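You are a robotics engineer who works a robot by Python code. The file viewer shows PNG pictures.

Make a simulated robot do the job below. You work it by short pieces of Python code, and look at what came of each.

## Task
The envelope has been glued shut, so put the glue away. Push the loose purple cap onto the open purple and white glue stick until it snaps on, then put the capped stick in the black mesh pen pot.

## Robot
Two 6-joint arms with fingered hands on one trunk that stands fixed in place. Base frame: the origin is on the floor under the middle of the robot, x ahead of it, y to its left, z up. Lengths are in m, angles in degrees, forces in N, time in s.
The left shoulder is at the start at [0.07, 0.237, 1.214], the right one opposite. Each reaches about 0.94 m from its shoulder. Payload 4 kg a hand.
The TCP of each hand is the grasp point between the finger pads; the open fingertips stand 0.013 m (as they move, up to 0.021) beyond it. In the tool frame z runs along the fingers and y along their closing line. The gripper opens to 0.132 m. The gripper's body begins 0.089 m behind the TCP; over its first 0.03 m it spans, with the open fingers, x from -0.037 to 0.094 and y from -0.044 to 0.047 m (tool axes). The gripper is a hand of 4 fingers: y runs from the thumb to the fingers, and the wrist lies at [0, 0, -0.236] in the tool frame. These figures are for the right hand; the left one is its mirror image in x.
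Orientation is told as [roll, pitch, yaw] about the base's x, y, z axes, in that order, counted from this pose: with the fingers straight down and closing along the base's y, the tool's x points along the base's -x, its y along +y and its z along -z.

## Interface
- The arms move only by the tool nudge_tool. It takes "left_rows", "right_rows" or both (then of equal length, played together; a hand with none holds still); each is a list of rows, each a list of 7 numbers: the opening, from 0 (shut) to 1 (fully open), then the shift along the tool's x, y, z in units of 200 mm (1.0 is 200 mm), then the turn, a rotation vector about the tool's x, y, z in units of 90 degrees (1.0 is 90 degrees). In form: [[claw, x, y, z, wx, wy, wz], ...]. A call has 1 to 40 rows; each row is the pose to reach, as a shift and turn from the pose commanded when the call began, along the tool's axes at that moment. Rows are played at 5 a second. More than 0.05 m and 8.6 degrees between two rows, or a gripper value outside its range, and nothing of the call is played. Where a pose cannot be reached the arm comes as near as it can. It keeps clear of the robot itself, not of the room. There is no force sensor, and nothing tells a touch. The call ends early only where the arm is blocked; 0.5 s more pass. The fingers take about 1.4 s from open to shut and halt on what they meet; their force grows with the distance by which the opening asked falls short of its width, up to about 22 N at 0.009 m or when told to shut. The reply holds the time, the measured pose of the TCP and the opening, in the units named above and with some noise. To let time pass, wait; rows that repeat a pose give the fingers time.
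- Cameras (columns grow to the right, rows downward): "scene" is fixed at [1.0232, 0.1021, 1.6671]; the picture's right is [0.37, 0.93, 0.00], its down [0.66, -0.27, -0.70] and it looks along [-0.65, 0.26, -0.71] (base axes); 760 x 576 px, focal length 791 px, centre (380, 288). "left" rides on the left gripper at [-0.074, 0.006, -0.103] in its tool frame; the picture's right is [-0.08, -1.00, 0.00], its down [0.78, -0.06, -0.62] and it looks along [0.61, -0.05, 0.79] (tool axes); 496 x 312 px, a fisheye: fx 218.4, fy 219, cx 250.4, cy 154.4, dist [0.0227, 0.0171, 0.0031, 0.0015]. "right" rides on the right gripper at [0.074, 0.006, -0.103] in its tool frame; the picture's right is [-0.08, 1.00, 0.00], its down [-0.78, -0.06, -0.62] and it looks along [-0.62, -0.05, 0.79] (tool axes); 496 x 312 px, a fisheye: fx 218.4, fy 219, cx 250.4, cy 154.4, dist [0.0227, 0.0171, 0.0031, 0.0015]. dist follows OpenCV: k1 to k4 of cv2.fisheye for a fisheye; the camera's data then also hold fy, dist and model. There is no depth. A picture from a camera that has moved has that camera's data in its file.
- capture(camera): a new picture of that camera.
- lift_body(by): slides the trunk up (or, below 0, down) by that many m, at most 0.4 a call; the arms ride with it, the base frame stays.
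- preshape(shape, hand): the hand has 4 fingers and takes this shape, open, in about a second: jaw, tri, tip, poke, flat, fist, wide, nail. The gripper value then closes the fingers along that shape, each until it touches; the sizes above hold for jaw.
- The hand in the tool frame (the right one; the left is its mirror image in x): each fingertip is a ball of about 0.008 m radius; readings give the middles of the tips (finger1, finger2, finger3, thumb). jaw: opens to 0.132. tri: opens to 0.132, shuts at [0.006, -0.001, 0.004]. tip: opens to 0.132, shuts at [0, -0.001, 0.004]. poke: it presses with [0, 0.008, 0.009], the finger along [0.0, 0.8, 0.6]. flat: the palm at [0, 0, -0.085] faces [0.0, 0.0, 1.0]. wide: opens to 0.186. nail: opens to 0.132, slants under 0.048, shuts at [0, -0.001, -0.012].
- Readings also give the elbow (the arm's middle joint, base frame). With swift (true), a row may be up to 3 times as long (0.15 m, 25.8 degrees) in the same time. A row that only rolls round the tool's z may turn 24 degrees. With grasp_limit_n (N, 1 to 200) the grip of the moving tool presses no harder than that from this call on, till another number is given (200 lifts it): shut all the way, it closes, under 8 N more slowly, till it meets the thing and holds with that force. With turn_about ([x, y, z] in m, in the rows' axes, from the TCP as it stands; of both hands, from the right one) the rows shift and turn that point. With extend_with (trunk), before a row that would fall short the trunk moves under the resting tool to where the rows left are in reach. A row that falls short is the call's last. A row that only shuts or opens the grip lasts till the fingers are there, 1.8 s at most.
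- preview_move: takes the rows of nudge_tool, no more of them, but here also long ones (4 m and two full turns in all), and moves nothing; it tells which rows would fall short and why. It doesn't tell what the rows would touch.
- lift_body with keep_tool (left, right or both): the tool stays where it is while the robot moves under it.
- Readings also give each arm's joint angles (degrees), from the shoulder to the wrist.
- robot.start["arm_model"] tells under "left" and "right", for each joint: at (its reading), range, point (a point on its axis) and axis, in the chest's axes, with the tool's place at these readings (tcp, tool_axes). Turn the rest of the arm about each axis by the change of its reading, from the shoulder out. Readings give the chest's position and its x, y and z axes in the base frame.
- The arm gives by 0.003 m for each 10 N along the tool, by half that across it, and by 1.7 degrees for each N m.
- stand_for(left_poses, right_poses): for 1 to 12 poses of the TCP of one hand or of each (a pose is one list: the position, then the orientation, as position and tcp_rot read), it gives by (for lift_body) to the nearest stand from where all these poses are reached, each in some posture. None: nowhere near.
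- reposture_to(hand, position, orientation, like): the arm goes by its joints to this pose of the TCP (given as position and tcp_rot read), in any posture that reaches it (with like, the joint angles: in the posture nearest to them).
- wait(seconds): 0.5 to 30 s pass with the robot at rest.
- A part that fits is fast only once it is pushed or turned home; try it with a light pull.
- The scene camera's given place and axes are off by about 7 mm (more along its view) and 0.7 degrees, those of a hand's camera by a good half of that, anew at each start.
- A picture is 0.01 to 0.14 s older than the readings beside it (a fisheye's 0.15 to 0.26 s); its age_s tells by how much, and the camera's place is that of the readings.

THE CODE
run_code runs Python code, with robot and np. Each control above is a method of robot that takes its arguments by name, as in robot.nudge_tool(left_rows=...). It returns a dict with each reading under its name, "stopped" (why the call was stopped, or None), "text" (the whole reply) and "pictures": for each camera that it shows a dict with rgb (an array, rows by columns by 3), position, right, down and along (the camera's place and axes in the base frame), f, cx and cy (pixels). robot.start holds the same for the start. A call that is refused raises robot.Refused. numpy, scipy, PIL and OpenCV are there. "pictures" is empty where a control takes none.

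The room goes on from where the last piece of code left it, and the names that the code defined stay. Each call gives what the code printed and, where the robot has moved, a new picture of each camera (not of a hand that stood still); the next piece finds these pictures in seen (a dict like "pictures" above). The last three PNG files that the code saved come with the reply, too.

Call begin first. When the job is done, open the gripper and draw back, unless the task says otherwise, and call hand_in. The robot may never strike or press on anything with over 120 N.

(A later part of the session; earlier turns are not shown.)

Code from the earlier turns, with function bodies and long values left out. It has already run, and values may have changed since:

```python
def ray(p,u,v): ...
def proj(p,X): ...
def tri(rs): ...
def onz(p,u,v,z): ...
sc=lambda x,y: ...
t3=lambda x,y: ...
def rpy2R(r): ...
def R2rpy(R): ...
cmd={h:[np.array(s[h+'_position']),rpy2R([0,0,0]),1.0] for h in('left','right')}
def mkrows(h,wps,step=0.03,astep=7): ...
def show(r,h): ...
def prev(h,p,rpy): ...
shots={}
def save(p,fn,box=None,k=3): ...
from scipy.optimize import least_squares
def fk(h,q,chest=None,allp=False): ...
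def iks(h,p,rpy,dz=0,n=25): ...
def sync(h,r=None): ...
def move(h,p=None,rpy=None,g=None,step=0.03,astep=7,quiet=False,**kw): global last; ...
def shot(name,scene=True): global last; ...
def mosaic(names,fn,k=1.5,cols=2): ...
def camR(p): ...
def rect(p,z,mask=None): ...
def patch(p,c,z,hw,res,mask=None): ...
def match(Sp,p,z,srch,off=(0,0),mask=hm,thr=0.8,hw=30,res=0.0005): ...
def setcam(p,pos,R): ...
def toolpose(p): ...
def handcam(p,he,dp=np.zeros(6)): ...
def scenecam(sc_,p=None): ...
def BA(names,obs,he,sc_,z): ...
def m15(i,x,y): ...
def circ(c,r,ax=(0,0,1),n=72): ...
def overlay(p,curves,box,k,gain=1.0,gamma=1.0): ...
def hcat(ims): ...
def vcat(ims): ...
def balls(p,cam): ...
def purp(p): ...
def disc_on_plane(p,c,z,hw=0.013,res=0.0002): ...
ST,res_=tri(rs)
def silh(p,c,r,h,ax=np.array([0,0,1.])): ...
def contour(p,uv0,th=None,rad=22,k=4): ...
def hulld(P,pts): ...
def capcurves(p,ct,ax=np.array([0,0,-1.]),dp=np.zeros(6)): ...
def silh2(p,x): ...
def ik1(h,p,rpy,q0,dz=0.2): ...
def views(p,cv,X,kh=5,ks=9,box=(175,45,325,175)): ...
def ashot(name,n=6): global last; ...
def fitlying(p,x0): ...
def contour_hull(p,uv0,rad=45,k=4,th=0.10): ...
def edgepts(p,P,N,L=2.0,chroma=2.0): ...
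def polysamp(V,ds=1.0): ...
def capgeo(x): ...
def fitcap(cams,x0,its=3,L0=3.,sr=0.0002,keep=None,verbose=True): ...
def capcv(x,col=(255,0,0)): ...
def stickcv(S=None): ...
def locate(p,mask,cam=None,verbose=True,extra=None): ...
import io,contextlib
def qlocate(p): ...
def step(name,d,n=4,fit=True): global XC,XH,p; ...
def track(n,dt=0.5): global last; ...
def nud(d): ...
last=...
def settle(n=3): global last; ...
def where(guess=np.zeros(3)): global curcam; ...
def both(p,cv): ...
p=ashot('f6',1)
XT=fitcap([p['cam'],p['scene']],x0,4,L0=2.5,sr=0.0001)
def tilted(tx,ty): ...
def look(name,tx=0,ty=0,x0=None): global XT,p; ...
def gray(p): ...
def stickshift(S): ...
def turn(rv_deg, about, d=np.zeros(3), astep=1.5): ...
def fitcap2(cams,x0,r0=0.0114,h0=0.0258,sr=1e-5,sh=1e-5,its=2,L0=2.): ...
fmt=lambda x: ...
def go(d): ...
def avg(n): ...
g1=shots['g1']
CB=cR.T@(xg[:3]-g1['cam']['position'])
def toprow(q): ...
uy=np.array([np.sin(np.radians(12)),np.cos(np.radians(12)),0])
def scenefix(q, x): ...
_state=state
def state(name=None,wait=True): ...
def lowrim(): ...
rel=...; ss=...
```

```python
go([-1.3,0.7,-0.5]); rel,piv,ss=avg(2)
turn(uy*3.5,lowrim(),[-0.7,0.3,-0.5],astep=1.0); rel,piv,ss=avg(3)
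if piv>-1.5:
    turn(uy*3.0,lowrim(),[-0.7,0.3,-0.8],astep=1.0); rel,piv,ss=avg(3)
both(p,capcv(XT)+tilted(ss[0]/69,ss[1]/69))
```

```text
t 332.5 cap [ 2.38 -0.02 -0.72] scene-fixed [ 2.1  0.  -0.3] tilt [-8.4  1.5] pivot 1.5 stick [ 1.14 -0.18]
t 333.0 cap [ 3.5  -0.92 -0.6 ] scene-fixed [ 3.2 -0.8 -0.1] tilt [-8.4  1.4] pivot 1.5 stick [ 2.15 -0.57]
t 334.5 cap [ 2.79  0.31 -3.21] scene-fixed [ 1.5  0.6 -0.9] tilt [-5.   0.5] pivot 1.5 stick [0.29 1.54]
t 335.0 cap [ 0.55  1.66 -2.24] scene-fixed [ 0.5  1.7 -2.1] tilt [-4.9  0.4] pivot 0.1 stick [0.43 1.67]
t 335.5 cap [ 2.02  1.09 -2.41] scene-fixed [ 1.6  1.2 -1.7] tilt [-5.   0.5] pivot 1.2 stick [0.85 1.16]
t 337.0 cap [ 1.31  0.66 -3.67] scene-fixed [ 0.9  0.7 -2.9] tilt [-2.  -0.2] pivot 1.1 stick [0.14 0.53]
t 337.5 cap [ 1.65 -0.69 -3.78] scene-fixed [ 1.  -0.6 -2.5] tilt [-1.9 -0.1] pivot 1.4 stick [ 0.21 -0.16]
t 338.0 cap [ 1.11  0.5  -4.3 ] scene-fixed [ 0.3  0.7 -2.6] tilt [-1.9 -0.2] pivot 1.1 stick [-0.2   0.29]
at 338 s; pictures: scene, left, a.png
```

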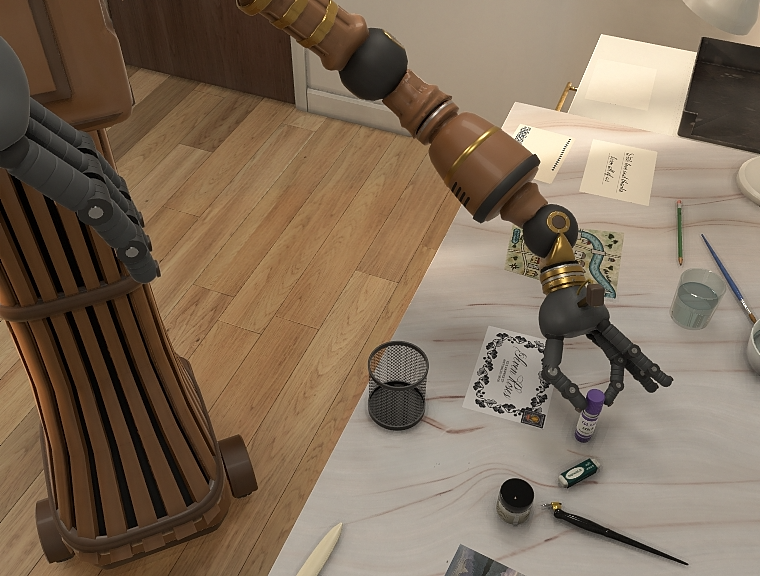

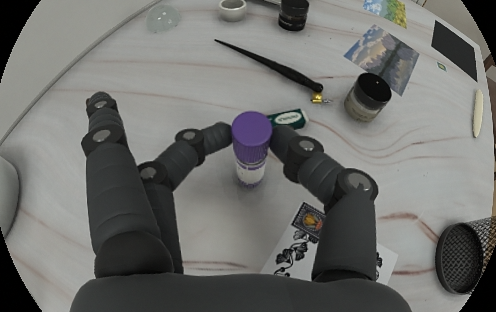

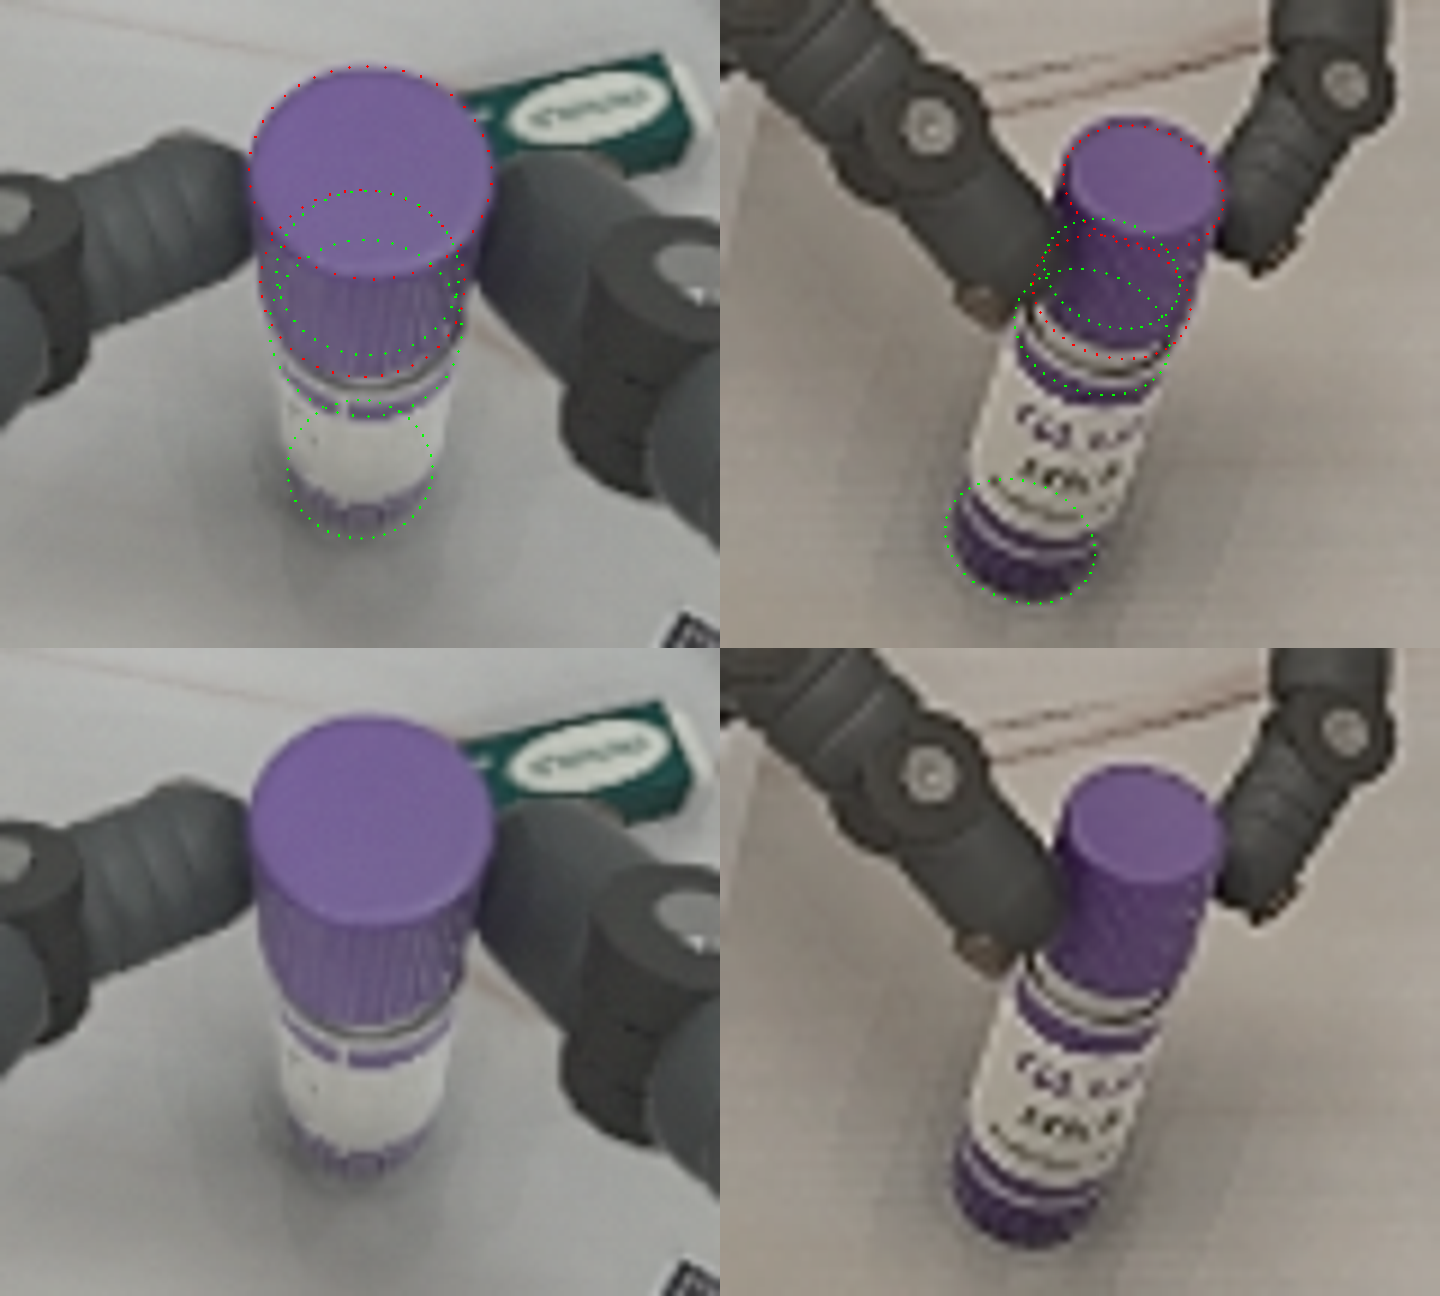

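```python
def uprow(q):
    a=q['rgb'][104:118,248:256].astype(float); g=(a[...,1]).mean(1); d=-np.diff(g); i=d.argmax(); lo=max(i-1,0); w=np.clip(d[lo:i+2],0,None)
    return 104.5+(np.arange(lo,lo+len(w))*w).sum()/w.sum()
U0=uprow(g1); print(U0,uprow(p))
for i in range(10):
    go([-0.3*rel[0]*(abs(rel[0])>0.7),-0.3*rel[1]*(abs(rel[1])>0.7),-1]); rel,piv,ss=avg(2); du=uprow(p)-U0; print('   up-edge shift px',round(du,2),last['left_fingertips'][1],last['left_fingertips'][3])
    if du<-1.3 or abs(piv)>4 or np.hypot(*ss)>3: break
both(p,capcv(XT)+tilted(ss[0]/69,ss[1]/69))
```

```text
110.76859504132231 110.71428571428571
t 339.1 cap [ 1.98  0.04 -5.4 ] scene-fixed [ 1.6  0.1 -4.6] tilt [-1.9 -0.1] pivot 1.6 stick [ 0.39 -0.05]
t 339.6 cap [ 1.83 -0.17 -5.45] scene-fixed [ 1.4 -0.1 -4.6] tilt [-1.9 -0.1] pivot 1.5 stick [ 0.3  -0.07]
   up-edge shift px -0.24 [-0.0002, 0.0187, 0.0049] [-0.0003, -0.0185, 0.0035]
t 341.1 cap [-0.04  0.79 -6.16] scene-fixed [ 0.4  0.7 -7.1] tilt [-1.9 -0.1] pivot -0.1 stick [ 0.22 -0.12]
t 341.8 cap [ 1.86 -0.66 -6.01] scene-fixed [ 1.7 -0.6 -5.6] tilt [-1.9 -0.2] pivot 1.4 stick [ 0.5  -0.17]
   up-edge shift px -0.22 [-0.0002, 0.0187, 0.0049] [-0.0003, -0.0185, 0.0035]
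t 342.7 cap [ 0.91  0.04 -6.83] scene-fixed [ 0.5  0.1 -5.9] tilt [-1.9 -0.2] pivot 1.0 stick [ 0.1  -0.05]
t 343.2 cap [ 0.97  0.05 -6.78] scene-fixed [ 0.6  0.1 -5.9] tilt [-1.9 -0.2] pivot 1.0 stick [ 0.09 -0.06]
   up-edge shift px -0.1 [-0.0002, 0.0187, 0.0049] [-0.0003, -0.0185, 0.0035]
t 344.5 cap [ 0.41  0.71 -7.37] scene-fixed [ 0.   0.8 -6.6] tilt [-1.9 -0.2] pivot 0.7 stick [-0.36  0.41]
t 345.0 cap [ 1.57 -0.08 -7.24] scene-fixed [ 0.9  0.1 -5.9] tilt [-1.9 -0.2] pivot 1.4 stick [ 0.09 -0.04]
   up-edge shift px -0.23 [-0.0002, 0.0187, 0.0049] [-0.0003, -0.0185, 0.0035]
t 346.1 cap [ 1.46 -0.49 -8.42] scene-fixed [ 1.  -0.4 -7.5] tilt [-2.  -0.2] pivot 1.2 stick [ 0.16 -0.07]
t 346.6 cap [-1.04  1.21 -7.81] scene-fixed [-1.5  1.3 -6.9] tilt [-1.8 -0.2] pivot 0.8 stick [-2.22  1.55]
   up-edge shift px 0.02 [-0.0002, 0.0187, 0.0049] [-0.0003, -0.0185, 0.0035]
t 347.7 cap [ 1.81 -0.25 -9.1 ] scene-fixed [ 1.5 -0.2 -8.5] tilt [-1.9 -0.2] pivot 2.7 stick [ 0.21 -0.11]
t 348.2 cap [ 1.75 -0.11 -9.2 ] scene-fixed [ 1.5 -0.1 -8.7] tilt [-1.9 -0.2] pivot 2.4 stick [ 0.18 -0.1 ]
   up-edge shift px -0.42 [-0.0002, 0.0187, 0.0049] [-0.0003, -0.0185, 0.0035]
t 349.6 cap [-0.23  0.67 -9.4 ] scene-fixed [-0.2  0.7 -9.4] tilt [-1.9 -0.2] pivot 1.7 stick [-0.75  0.54]
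t 350.1 cap [-0.66  1.2  -9.48] scene-fixed [-0.6  1.2 -9.5] tilt [-1.9 -0.2] pivot 1.5 stick [-1.24  0.88]
   up-edge shift px -0.85 [-0.0002, 0.0187, 0.0049] [-0.0003, -0.0185, 0.0035]
t 351.1 cap [  0.2   -0.44 -10.27] scene-fixed [-0.4 -0.3 -9. ] tilt [-2.  -0.2] pivot 3.3 stick [-0.46  0.1 ]
t 351.6 cap [  0.66  -0.72 -10.4 ] scene-fixed [-0.6 -0.5 -7.8] tilt [-2.  -0.2] pivot 3.8 stick [-0.82  0.8 ]
   up-edge shift px -1.84 [-0.0002, 0.0187, 0.0049] [-0.0003, -0.0185, 0.0035]
at 352 s; pictures: scene, left, a.png
```

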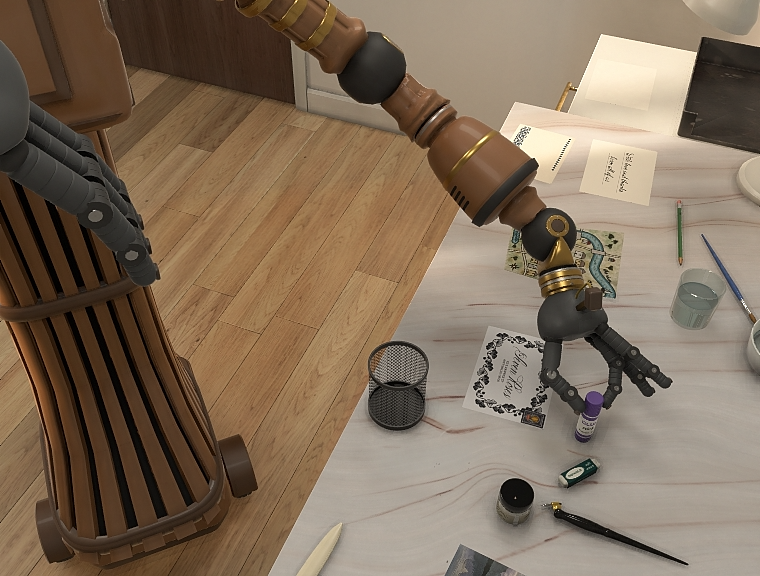

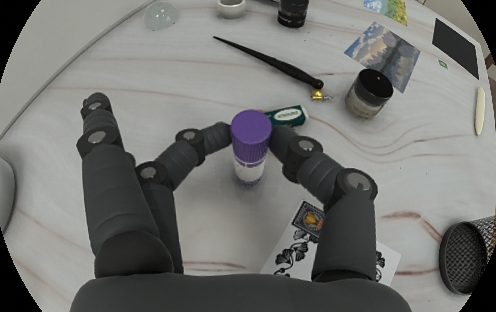

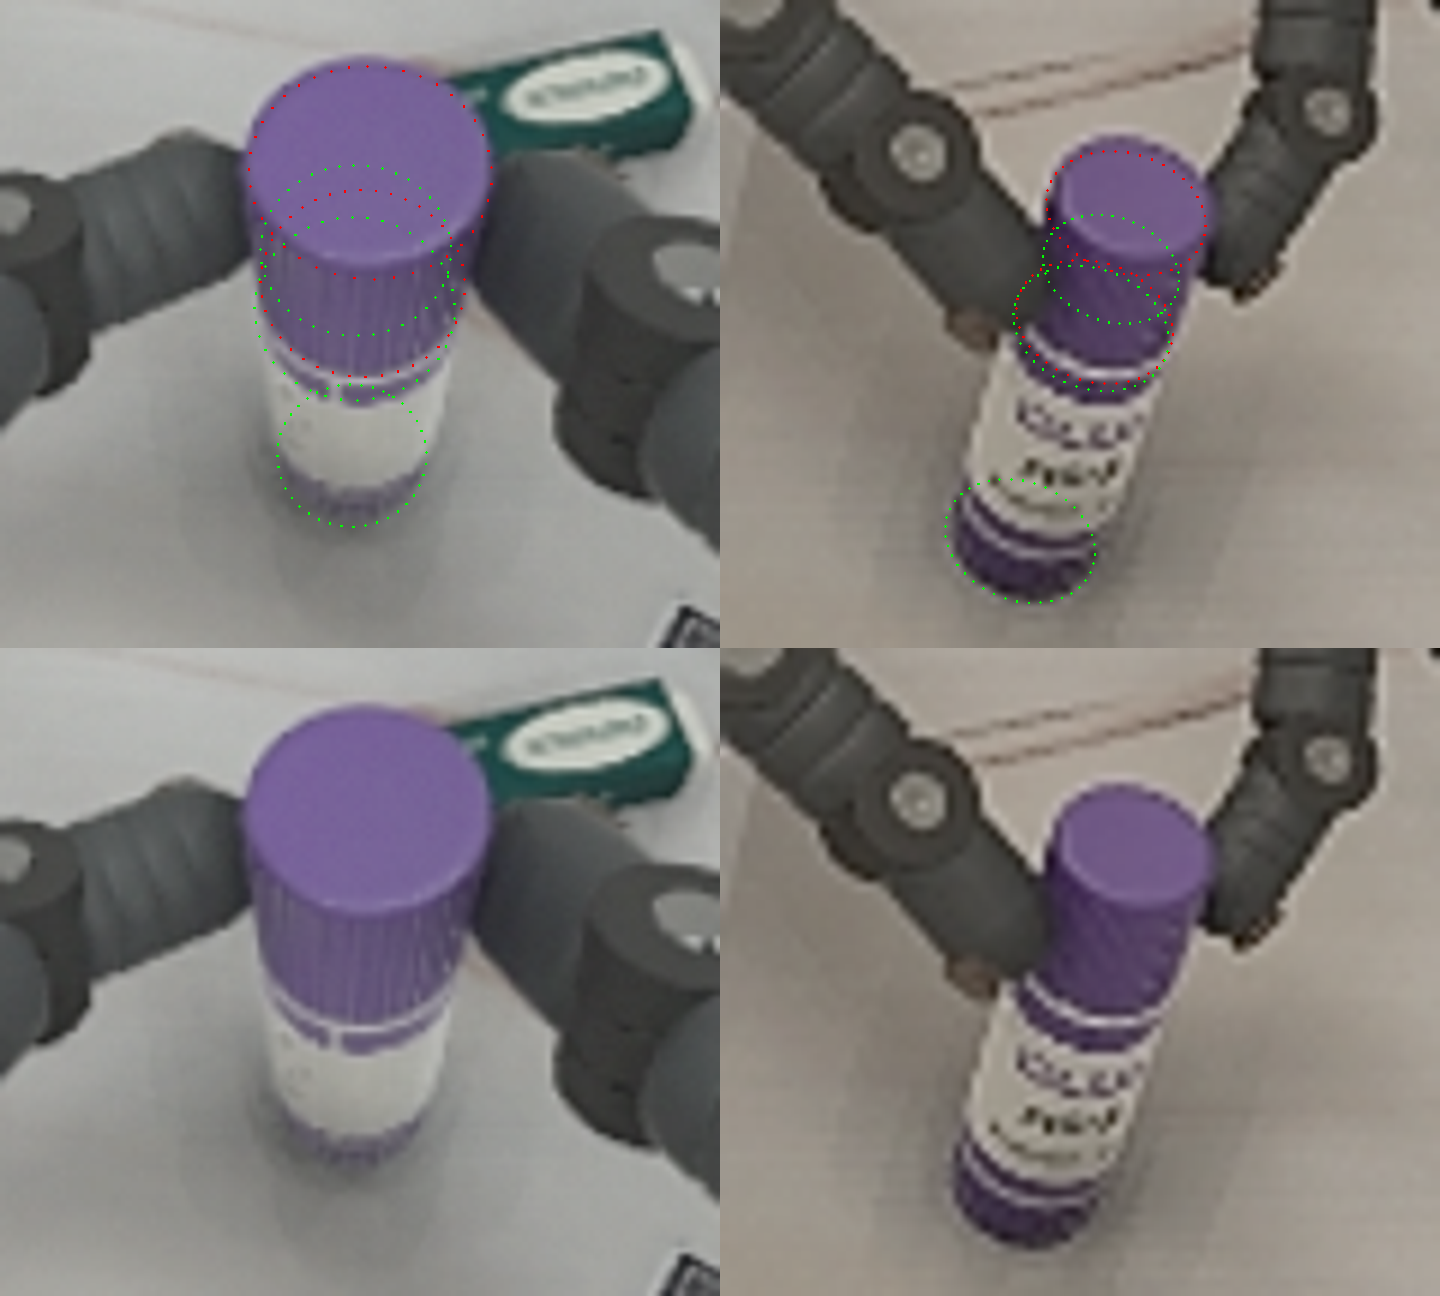

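```python
go([0,0,0.8]); state()
move('left',g=0.21); state()
move('left',g=0.40); 
move('left',cmd['left'][0]+[0,0,0.03],step=0.006)
move('left',cmd['left'][0]+[-0.035,0.007,0.0],step=0.01)
p=ashot('h0',3)
# a low view from the side, to measure the gap
move('left',cmd['left'][0]+[-0.05,0.01,-0.05],step=0.01)
p=ashot('h1',1); save(p,'b.png')
u=proj(p['cam'],[ST[0],ST[1],0.80]).astype(int)
views(p,[],np.r_[ST[:2],0.80],kh=8,ks=10,box=(u[0]-40,u[1]-45,u[0]+40,u[1]+45)).save('a.png')
```

```text
t 353.3 cap [ -0.11  -0.02 -10.52] scene-fixed [-0.8  0.1 -9. ] tilt [-1.9 -0.2] pivot 3.3 stick [-0.63  0.72]
left t 354.6 pos [0.5681, 0.6176, 0.8243] rot [5.8, -61.4, -16.9] w 0.0269 q [0.6, 45.6, 0.0, 53.6, 125.9, -34.3, -4.9] stop None
t 355.1 cap [  0.53  -0.27 -11.18] scene-fixed [-0.2 -0.1 -9.7] tilt [-1.9 -0.1] pivot 5.2 stick [ 0.03 -0.06]
left t 355.8 pos [0.5683, 0.6163, 0.8254] rot [5.7, -61.7, -17.0] w 0.0518 q [0.6, 45.5, 0.0, 53.7, 125.7, -34.3, -4.7] stop None
left t 357.4 pos [0.568, 0.6172, 0.8532] rot [5.7, -61.6, -17.1] w 0.0523 q [-3.2, 49.2, 0.0, 60.9, 124.9, -31.4, 1.7] stop None
left t 358.7 pos [0.5327, 0.6245, 0.8573] rot [5.6, -61.6, -17.0] w 0.0523 q [-11.6, 53.3, 0.0, 65.1, 137.4, -29.1, -5.0] stop None
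h0 tcp [0.5324 0.6247 0.8552] rpy [  5.64 -61.56 -16.99] sd [0.0005 0.0003 0.0014] cmd [0.53   0.6237 0.8543] [  5.47 -61.77 -16.63] w 0.0523 time 360.2
left t 362.2 pos [0.4828, 0.635, 0.8048] rot [5.6, -61.6, -17.1] w 0.0523 q [-13.3, 49.7, 0.0, 56.9, 147.7, -34.6, -20.1] stop None
h1 tcp [0.4833 0.6343 0.8044] rpy [  5.7  -61.59 -17.02] sd [0.0002 0.0007 0.0007] cmd [0.48   0.6337 0.8043] [  5.47 -61.77 -16.63] w 0.0523 time 362.7
at 363 s; pictures: scene, left, b.png, a.png
```

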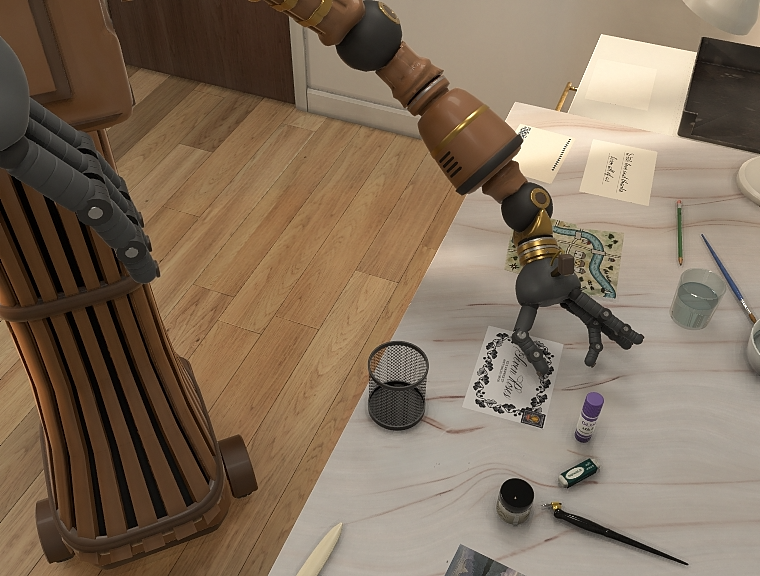

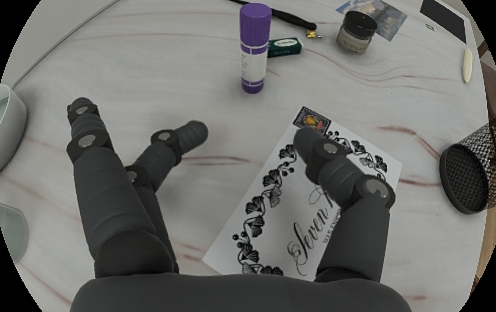

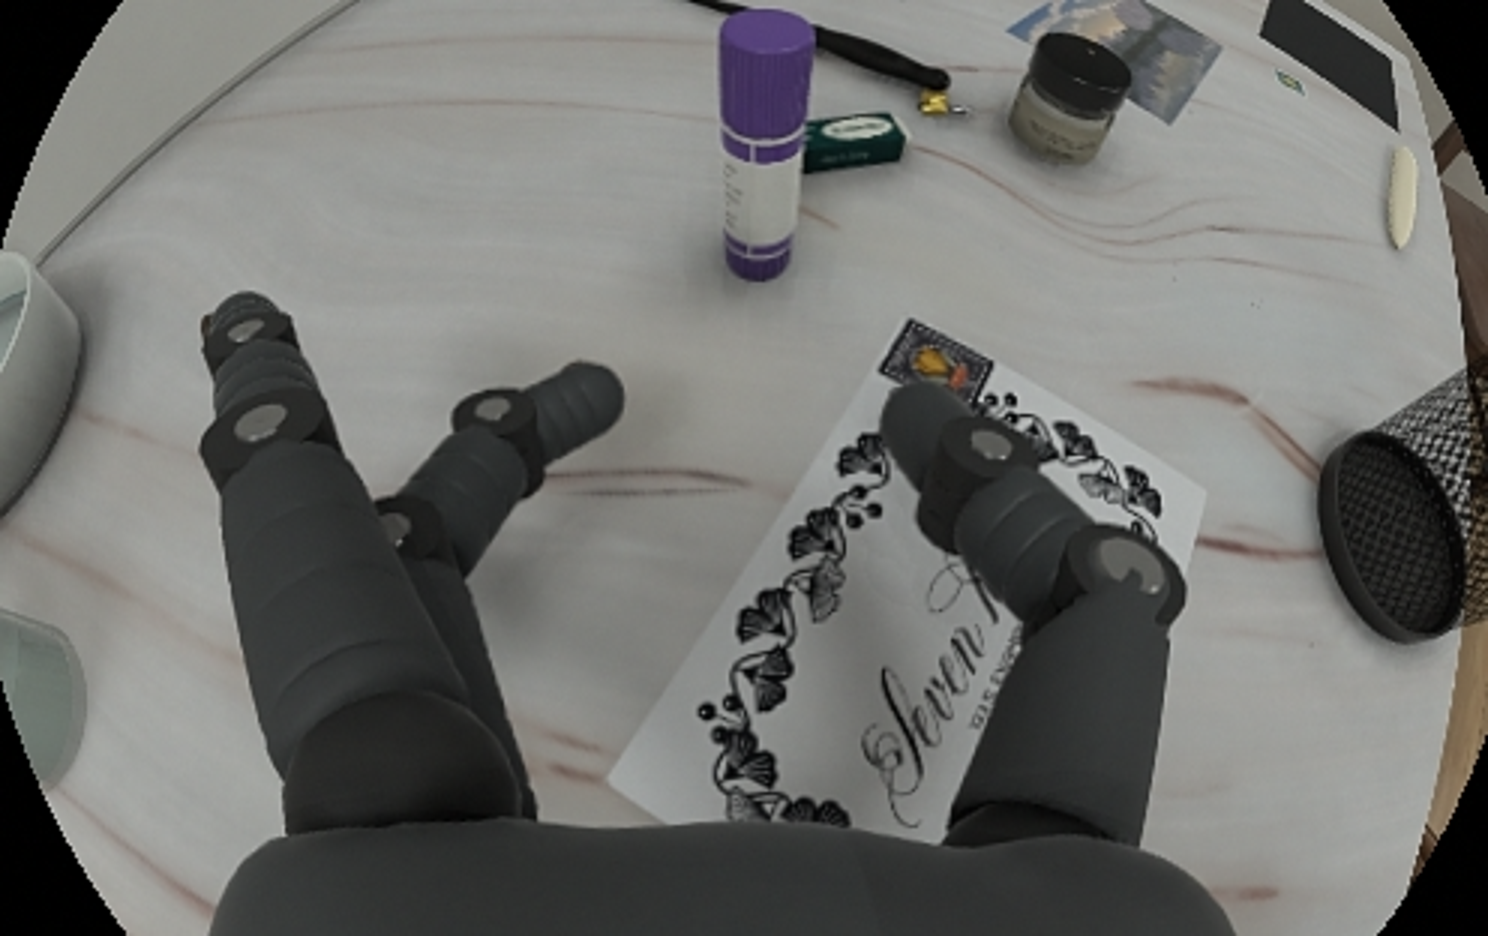

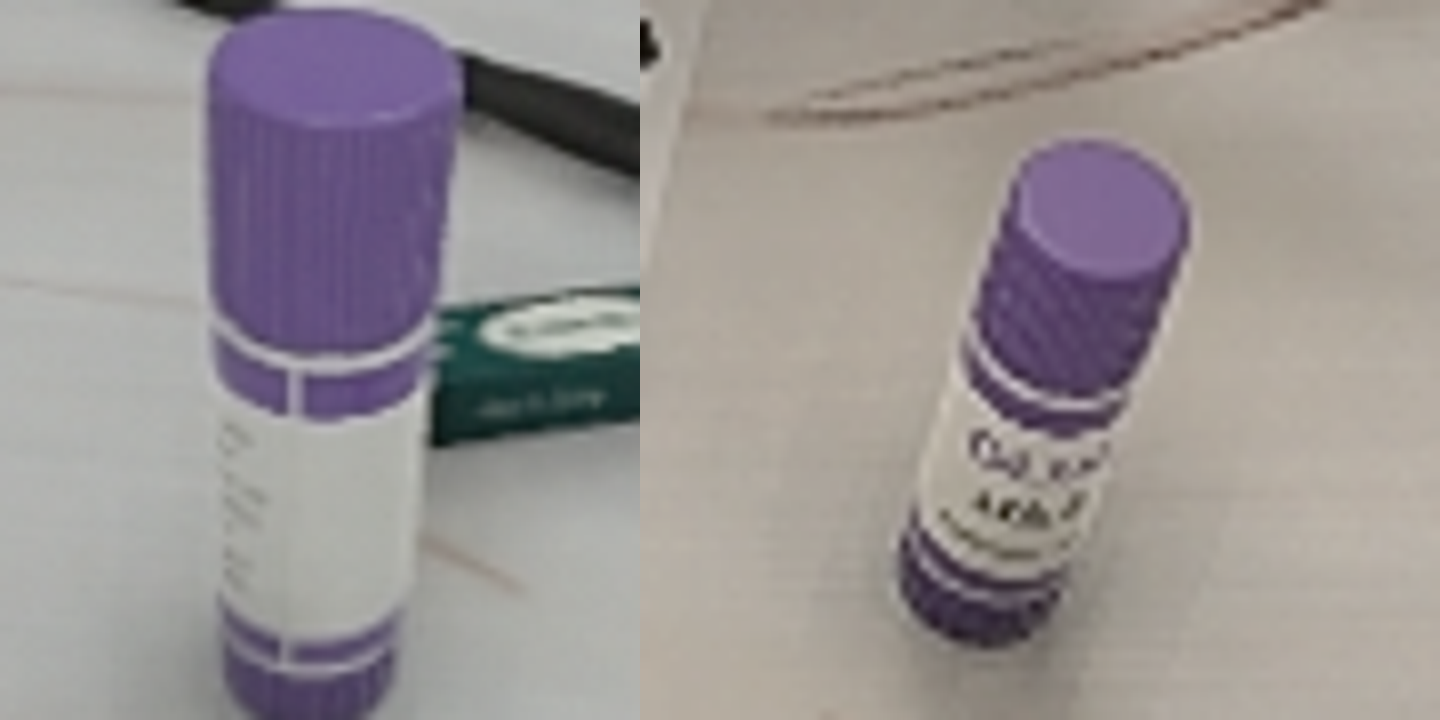

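```python
x,e=fitcap2([shots['h1']['cam'],shots['h1']['scene']],np.r_[ST[:2],0.8105,0,0,0.0113,0.0256],r0=0.0113,h0=0.0256,its=3,L0=1.5); print(fmt(x),e,stickshift(shots['h1']['scene']))
H1cmd=[cmd['left'][0].copy(),cmd['left'][1].copy()]
move('left',[0.50,0.62,0.90],step=0.015)
move('left',[0.53,0.60,0.92],[0,0,0],step=0.015,astep=5)
last=robot.preshape(shape='poke',hand='left'); print(last['text']); cmd['left'][2]=1.0
p=ashot('k0',2); save(p,'a.png'); save(p['scene'],'b.png',(500,260,660,450),5)
```

```text
(array([ 0.33,  0.77, -8.32]), array([-0.1, -0.6])) 0.349109751704213 [0.1626 0.0431]
left t 364.4 pos [0.5034, 0.6224, 0.8927] rot [5.7, -61.6, -17.0] w 0.0523 q [-26.5, 64.6, 0.0, 76.3, 163.8, -21.9, -17.9] stop None
  NOTE ['left hand out of reach, approached as far as the arm can: row 7 (row 7: joint 4 at its end (1 is at the shoulder); short by 0.006 m and 0.0 degrees)']
Traceback (most recent call last):
  File "code62", line 3, in <module>
    move('left',[0.50,0.62,0.90],step=0.015)
    ~~~~^^^^^^^^^^^^^^^^^^^^^^^^^^^^^^^^^^^^
  File "code9", line 13, in move
    sync(h,r); raise RuntimeError('short or stopped: '+str(r['stopped']))
               ^^^^^^^^^^^^^^^^^^^^^^^^^^^^^^^^^^^^^^^^^^^^^^^^^^^^^^^^^^
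RuntimeError: short or stopped: None
at 364 s; pictures: scene, left
```

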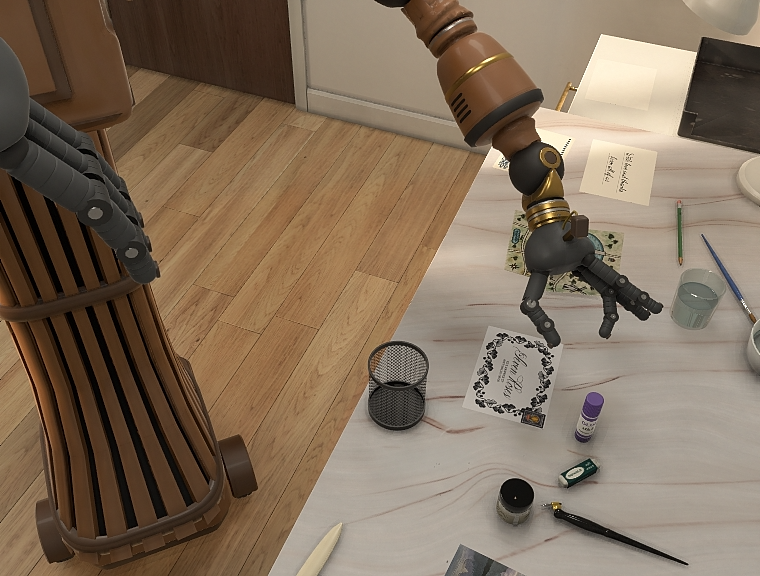

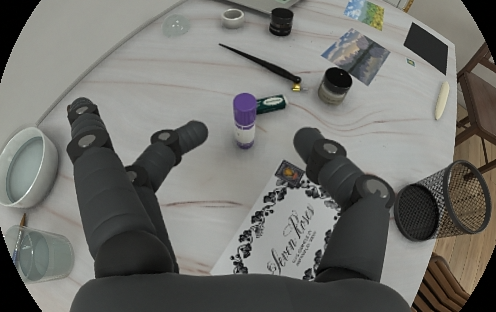

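```python
prev('left',[0.54,0.60,0.91],[0,0,0])
move('left',[0.54,0.60,0.91],[0,0,0],step=0.015,astep=4)
last=robot.preshape(shape='poke',hand='left'); print(last['text']); cmd['left'][2]=1.0
p=ashot('k0',2); save(p,'a.png'); save(p['scene'],'b.png',(500,260,660,450),5)
```

```text
every row is in reach
left fingertips at the last pose, as now bent (base frame): [[0.563, 0.7, 0.922], [0.539, 0.634, 0.907], [0.517, 0.702, 0.924], [0.539, 0.564, 0.908]]
left t 368.4 pos [0.5395, 0.6015, 0.9115] rot [-0.1, -0.1, -0.2] w 0.0526 q [27.3, 43.1, 0.0, 64.7, 37.9, -97.8, 72.7] stop None
time: 370.0
left_position: [0.5391, 0.5991, 0.9122]
left_tcp_rot: [0.0, -0.1, -0.3]
left_grip_width: 0.0001
left_shape: poke
left_fingertips: [[-0.0226, 0.0103, -0.0322], [-0.0006, 0.0107, -0.0299], [0.0233, 0.0083, -0.0299], [0.0004, 0.0054, 0.004]]
left_joint angles: [27.2, 43.0, 0.0, 64.9, 37.9, -97.8, 72.7]
left_elbow: [0.2204, 0.4816, 1.1274]
right_position: [0.6619, 0.0374, 1.366]
right_tcp_rot: [-0.1, 0.1, 0.0]
right_grip_width: 0.1318
right_shape: jaw
right_fingertips: [[0.0236, 0.0742, 0.0044], [0.0, 0.0737, 0.0048], [-0.0229, 0.0731, 0.005], [0.0007, -0.0748, 0.0043]]
right_joint angles: [111.5, -23.1, 0.0, 3.9, 9.0, -113.6, -64.8]
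right_elbow: [0.3633, -0.0969, 1.4932]
trunk travel left (down, up): [-0.827, 0.113]
chest position: [-0.0007, -0.0006, 1.3439]
chest axes: [[1.0, -0.0002, -0.0002], [0.0002, 1.0, -0.0002], [0.0002, 0.0002, 1.0]]
k0 tcp [0.54   0.5988 0.9115] rpy [-0.05 -0.1  -0.28] sd [0.0009 0.0003 0.0006] cmd [0.54 0.6  0.91] [0. 0. 0.] w 0.0001 time 371.0
at 371 s; pictures: scene, left, a.png, b.png
```

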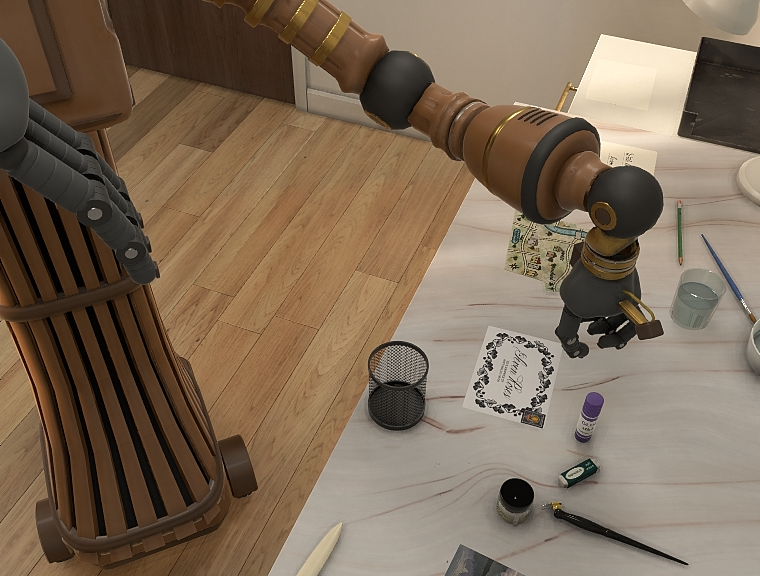

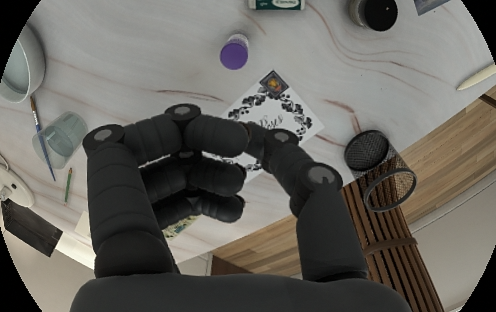

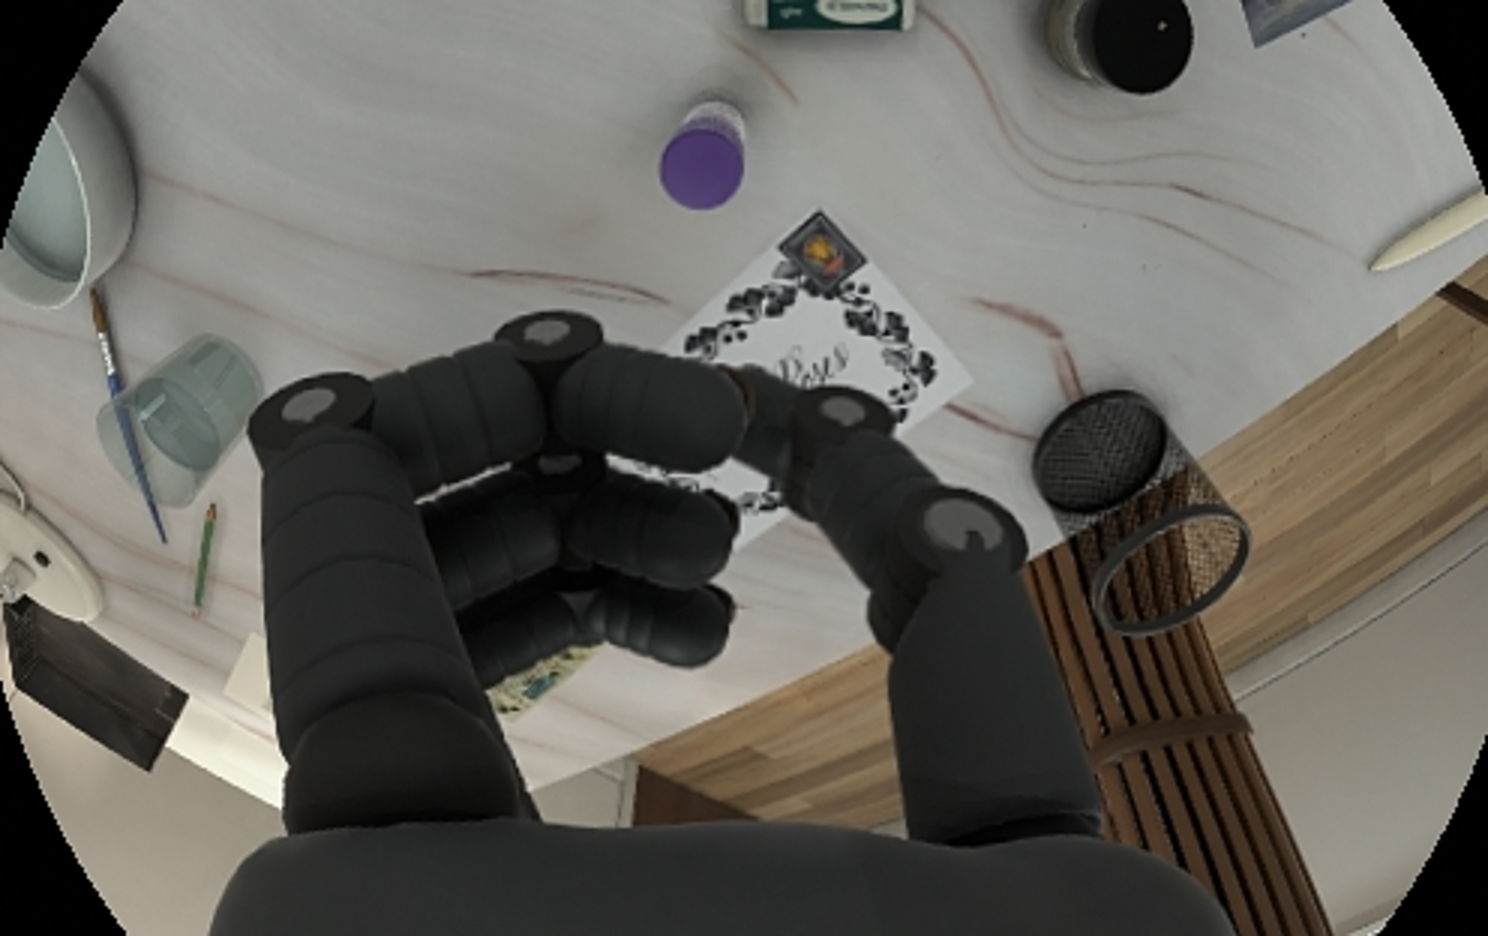

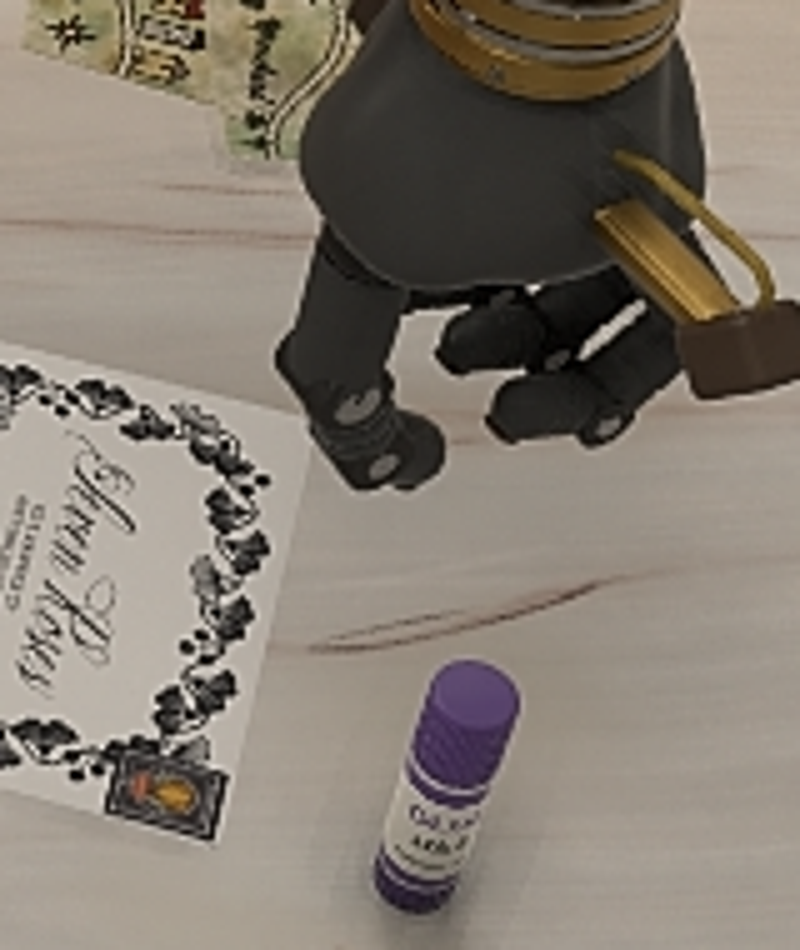

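```python
c=p['cam']
for nm,uv,xx_ in (('mid',(320,175),-0.012),('dist',(280,136),-0.010),('base',(335,272),-0.012)):
    o,d=ray(c,*uv); o=p['R'].T@(o-p['t']); d=p['R'].T@d; print(nm,o+d*(xx_-o[0])/d[0])
for rl in (-25,-30):
    print(rpy2R([rl,0,0]).T@[0,0,-1])
    for yw in (0,-30,-60): ik1('left',np.array([0.572,0.612,0.85]),[rl,0,yw],last['left_joint angles'],0.13)
```

```text
mid [-0.012  -0.0285 -0.0394]
dist [-0.01   -0.0147 -0.008 ]
base [-0.012  -0.0238 -0.0824]
[0.     0.4226 0.9063]
[0.572 0.612 0.85 ] [-25, 0, 0] [ 54.  40.   0.  10.  41. -84.  46.] FAIL 0.0093 elbow [0.31 0.47 1.21] wrist [0.54 0.68 1.08]
[0.572 0.612 0.85 ] [-25, 0, -30] [ 57.  37.   0.  10.  29. -87.  21.] FAIL 0.0244 elbow [0.33 0.45 1.21] wrist [0.57 0.66 1.09]
[0.572 0.612 0.85 ] [-25, 0, -60] [ 58.  33.   0.  10.  15. -88.  -4.] FAIL 0.0289 elbow [0.34 0.43 1.21] wrist [0.6  0.62 1.09]
[0.    0.5   0.866]
[0.572 0.612 0.85 ] [-30, 0, 0] [ 53.  40.   0.  10.  45. -85.  45.] FAIL 0.0172 elbow [0.31 0.47 1.21] wrist [0.53 0.69 1.07]
[0.572 0.612 0.85 ] [-30, 0, -30] [ 56.  37.   0.  10.  31. -89.  21.] FAIL 0.0403 elbow [0.33 0.45 1.21] wrist [0.57 0.66 1.09]
[0.572 0.612 0.85 ] [-30, 0, -60] [ 59.  33.   0.  10.  15. -90.  -4.] FAIL 0.0470 elbow [0.34 0.43 1.21] wrist [0.6  0.62 1.09]
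at 371 s; pictures: none, as the robot has not moved
```

```python
for yw in (60,70,80): ik1('left',np.array([0.572,0.612,0.85]),[-28,0,yw],[27,43,0,65,38,-98,140],0.13)
TH=np.array([0,0.0054,0.004]); Rp=rpy2R([-28,0,70])
top=np.array([ST[0]+0.0002,ST[1]+0.0002,0.836])
Pp=top+[0,0,0.0095]-Rp@TH; print(Pp)
prev('left',Pp+[0,0,0.04],[-28,0,70])
```

```text
[0.572 0.612 0.85 ] [-28, 0, 60] [ 20.  47.   0.  52.  68. -69. 117.] OK elbow [0.19 0.5  1.12] wrist [0.48 0.67 1.06]
[0.572 0.612 0.85 ] [-28, 0, 70] [ 15.  47.   0.  59.  66. -64. 132.] OK elbow [0.16 0.5  1.12] wrist [0.47 0.65 1.06]
[0.572 0.612 0.85 ] [-28, 0, 80] [ 11.  48.   0.  65.  62. -60. 147.] OK elbow [0.15 0.5  1.11] wrist [0.46 0.63 1.06]
[0.5745 0.6147 0.8516]
every row is in reach
left fingertips at the last pose, as now bent (base frame): [[0.558, 0.644, 0.917], [0.55, 0.623, 0.917], [0.542, 0.601, 0.917], [0.575, 0.614, 0.889]]
at 371 s; pictures: scene
```

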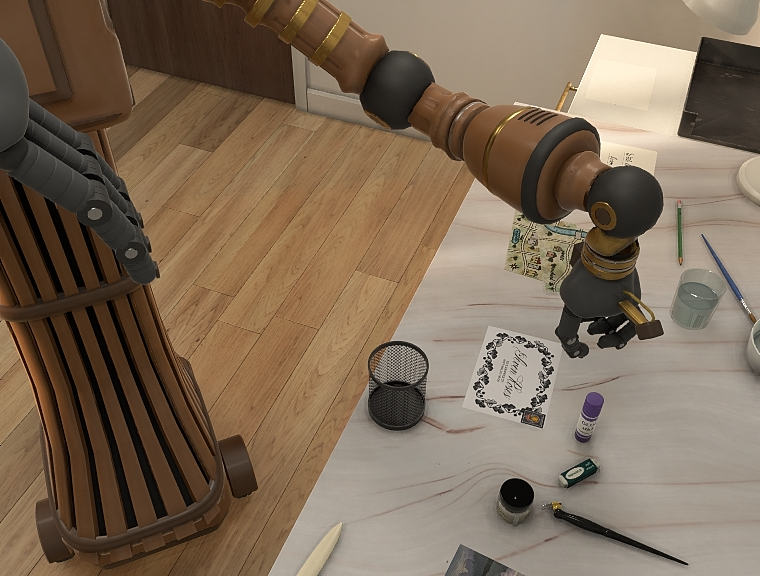

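```python
move('left',Pp+[0,0,0.045],[-28,0,70],step=0.015,astep=5)
move('left',Pp+[0,0,0.015],step=0.008)
p=ashot('k1',5); tip=p['t']+p['R']@TH; print(tip,last['left_fingertips'][3])
def pview(p,fn='a.png',extra=[]):
    f=np.array(p['rd']['left_fingertips'][3]); tip=p['t']+p['R']@f
    cv=capcv(np.r_[top[:2],0.8105,0,0,0.0113,0.0256])
    A=overlay(p['cam'],cv+[(circ(tip,0.0095,tip-p['cam']['position'],30),(0,255,0))],(170,40,320,180),5,gamma=.7)
    B=overlay(p['scene'],cv+[(circ(tip,0.0095,tip-p['scene']['position'],30),(0,255,0))],(555,360,635,450),8,gamma=.8)
    hcat([A,B]).save(fn)
pview(p)
```

```text
left t 374.3 pos [0.5742, 0.614, 0.8984] rot [-28.0, 0.4, 70.0] w 0.0001 q [14.4, 51.7, 0.0, 65.2, 68.5, -67.5, 136.8] stop None
left t 375.9 pos [0.5738, 0.6135, 0.869] rot [-28.0, 0.4, 69.9] w 0.0001 q [15.3, 49.0, 0.0, 61.0, 67.2, -65.4, 133.3] stop None
k1 tcp [0.5742 0.6133 0.8684] rpy [-28.09   0.33  69.83] sd [0.0005 0.0007 0.0006] cmd [0.5745 0.6147 0.8666] [-28.   0.  70.] w 0.0001 time 378.4
[0.5715 0.6143 0.8623] [-0.0004, 0.0001, 0.004]
at 378 s; pictures: scene, left, a.png
```

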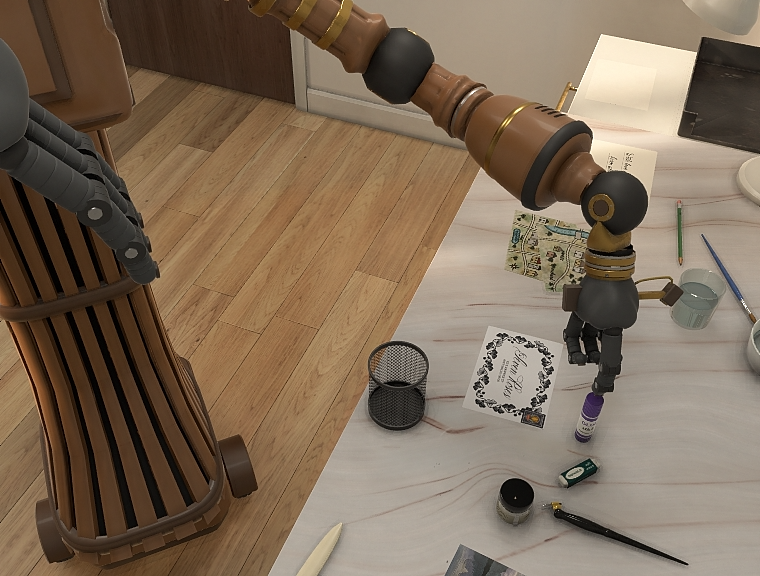

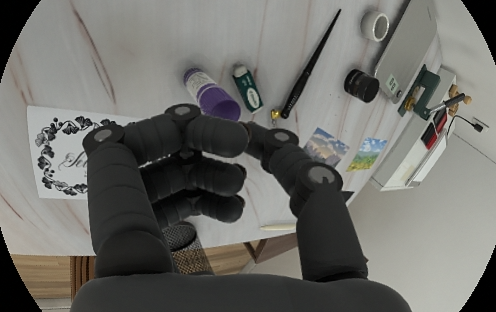

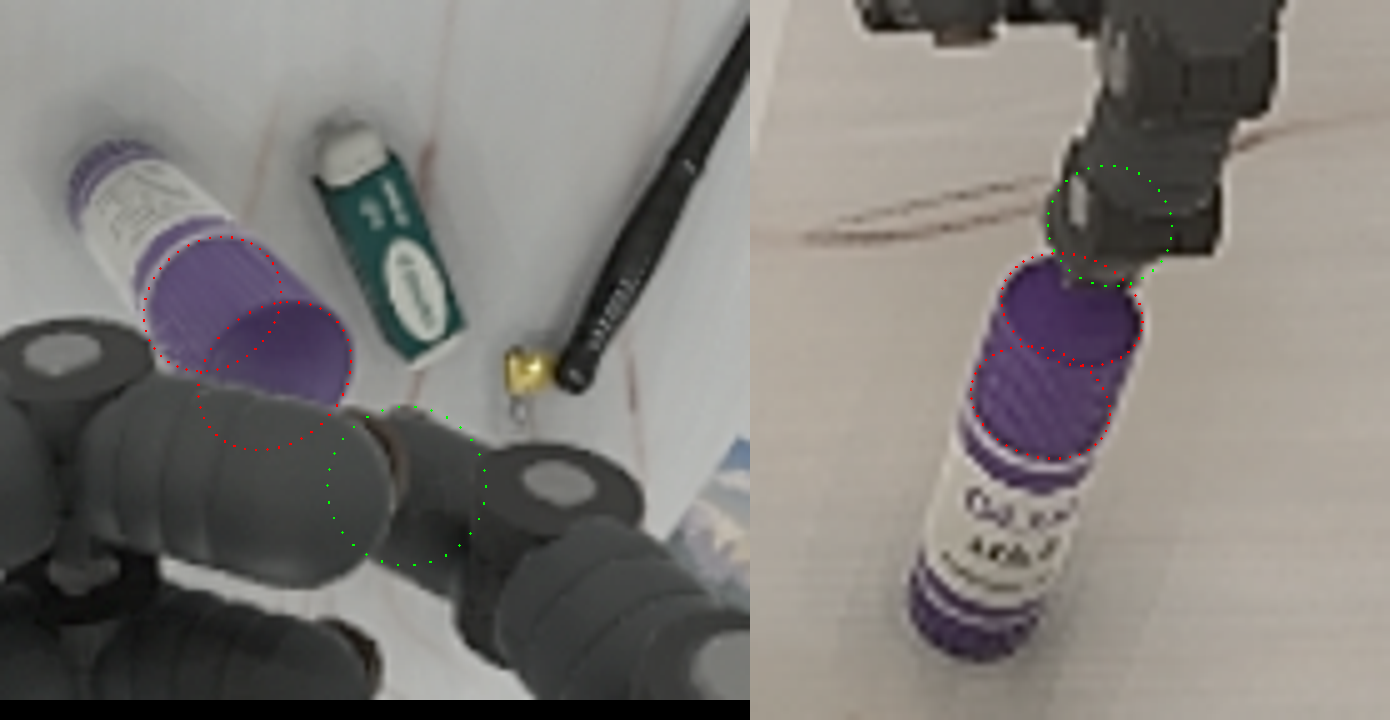

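```python
TH=np.array([0,0.0002,0.004]); tip=p['t']+p['R']@TH; print(tip)
d=top+[0,0,0.0095+0.004]-tip; print(d)
move('left',cmd['left'][0]+[d[0],d[1],0],step=0.003)
move('left',cmd['left'][0]+[0,0,d[2]],step=0.003)
p=ashot('k2',6); tip=p['t']+p['R']@TH; print(tip,last['left_fingertips'][3],stickshift(p['scene']))
pview(p)
```

```text
[0.5758 0.6127 0.8648]
[-0.004   0.003  -0.0153]
left t 379.7 pos [0.5705, 0.6166, 0.8686] rot [-28.1, 0.3, 69.8] w 0.0001 q [14.9, 49.3, 0.0, 60.9, 67.8, -65.3, 132.8] stop None
left t 381.3 pos [0.569, 0.6174, 0.8536] rot [-28.1, 0.4, 69.8] w 0.0001 q [15.3, 48.1, 0.0, 58.5, 67.5, -64.2, 130.9] stop None
k2 tcp [0.5694 0.6168 0.8531] rpy [-28.07   0.39  69.85] sd [0.0011 0.0003 0.0007] cmd [0.5705 0.6177 0.8513] [-28.   0.  70.] w 0.0001 time 384.3
[0.571  0.6162 0.8494] [-0.0004, 0.0001, 0.004] [0.17   0.0299]
at 384 s; pictures: scene, left, a.png
```

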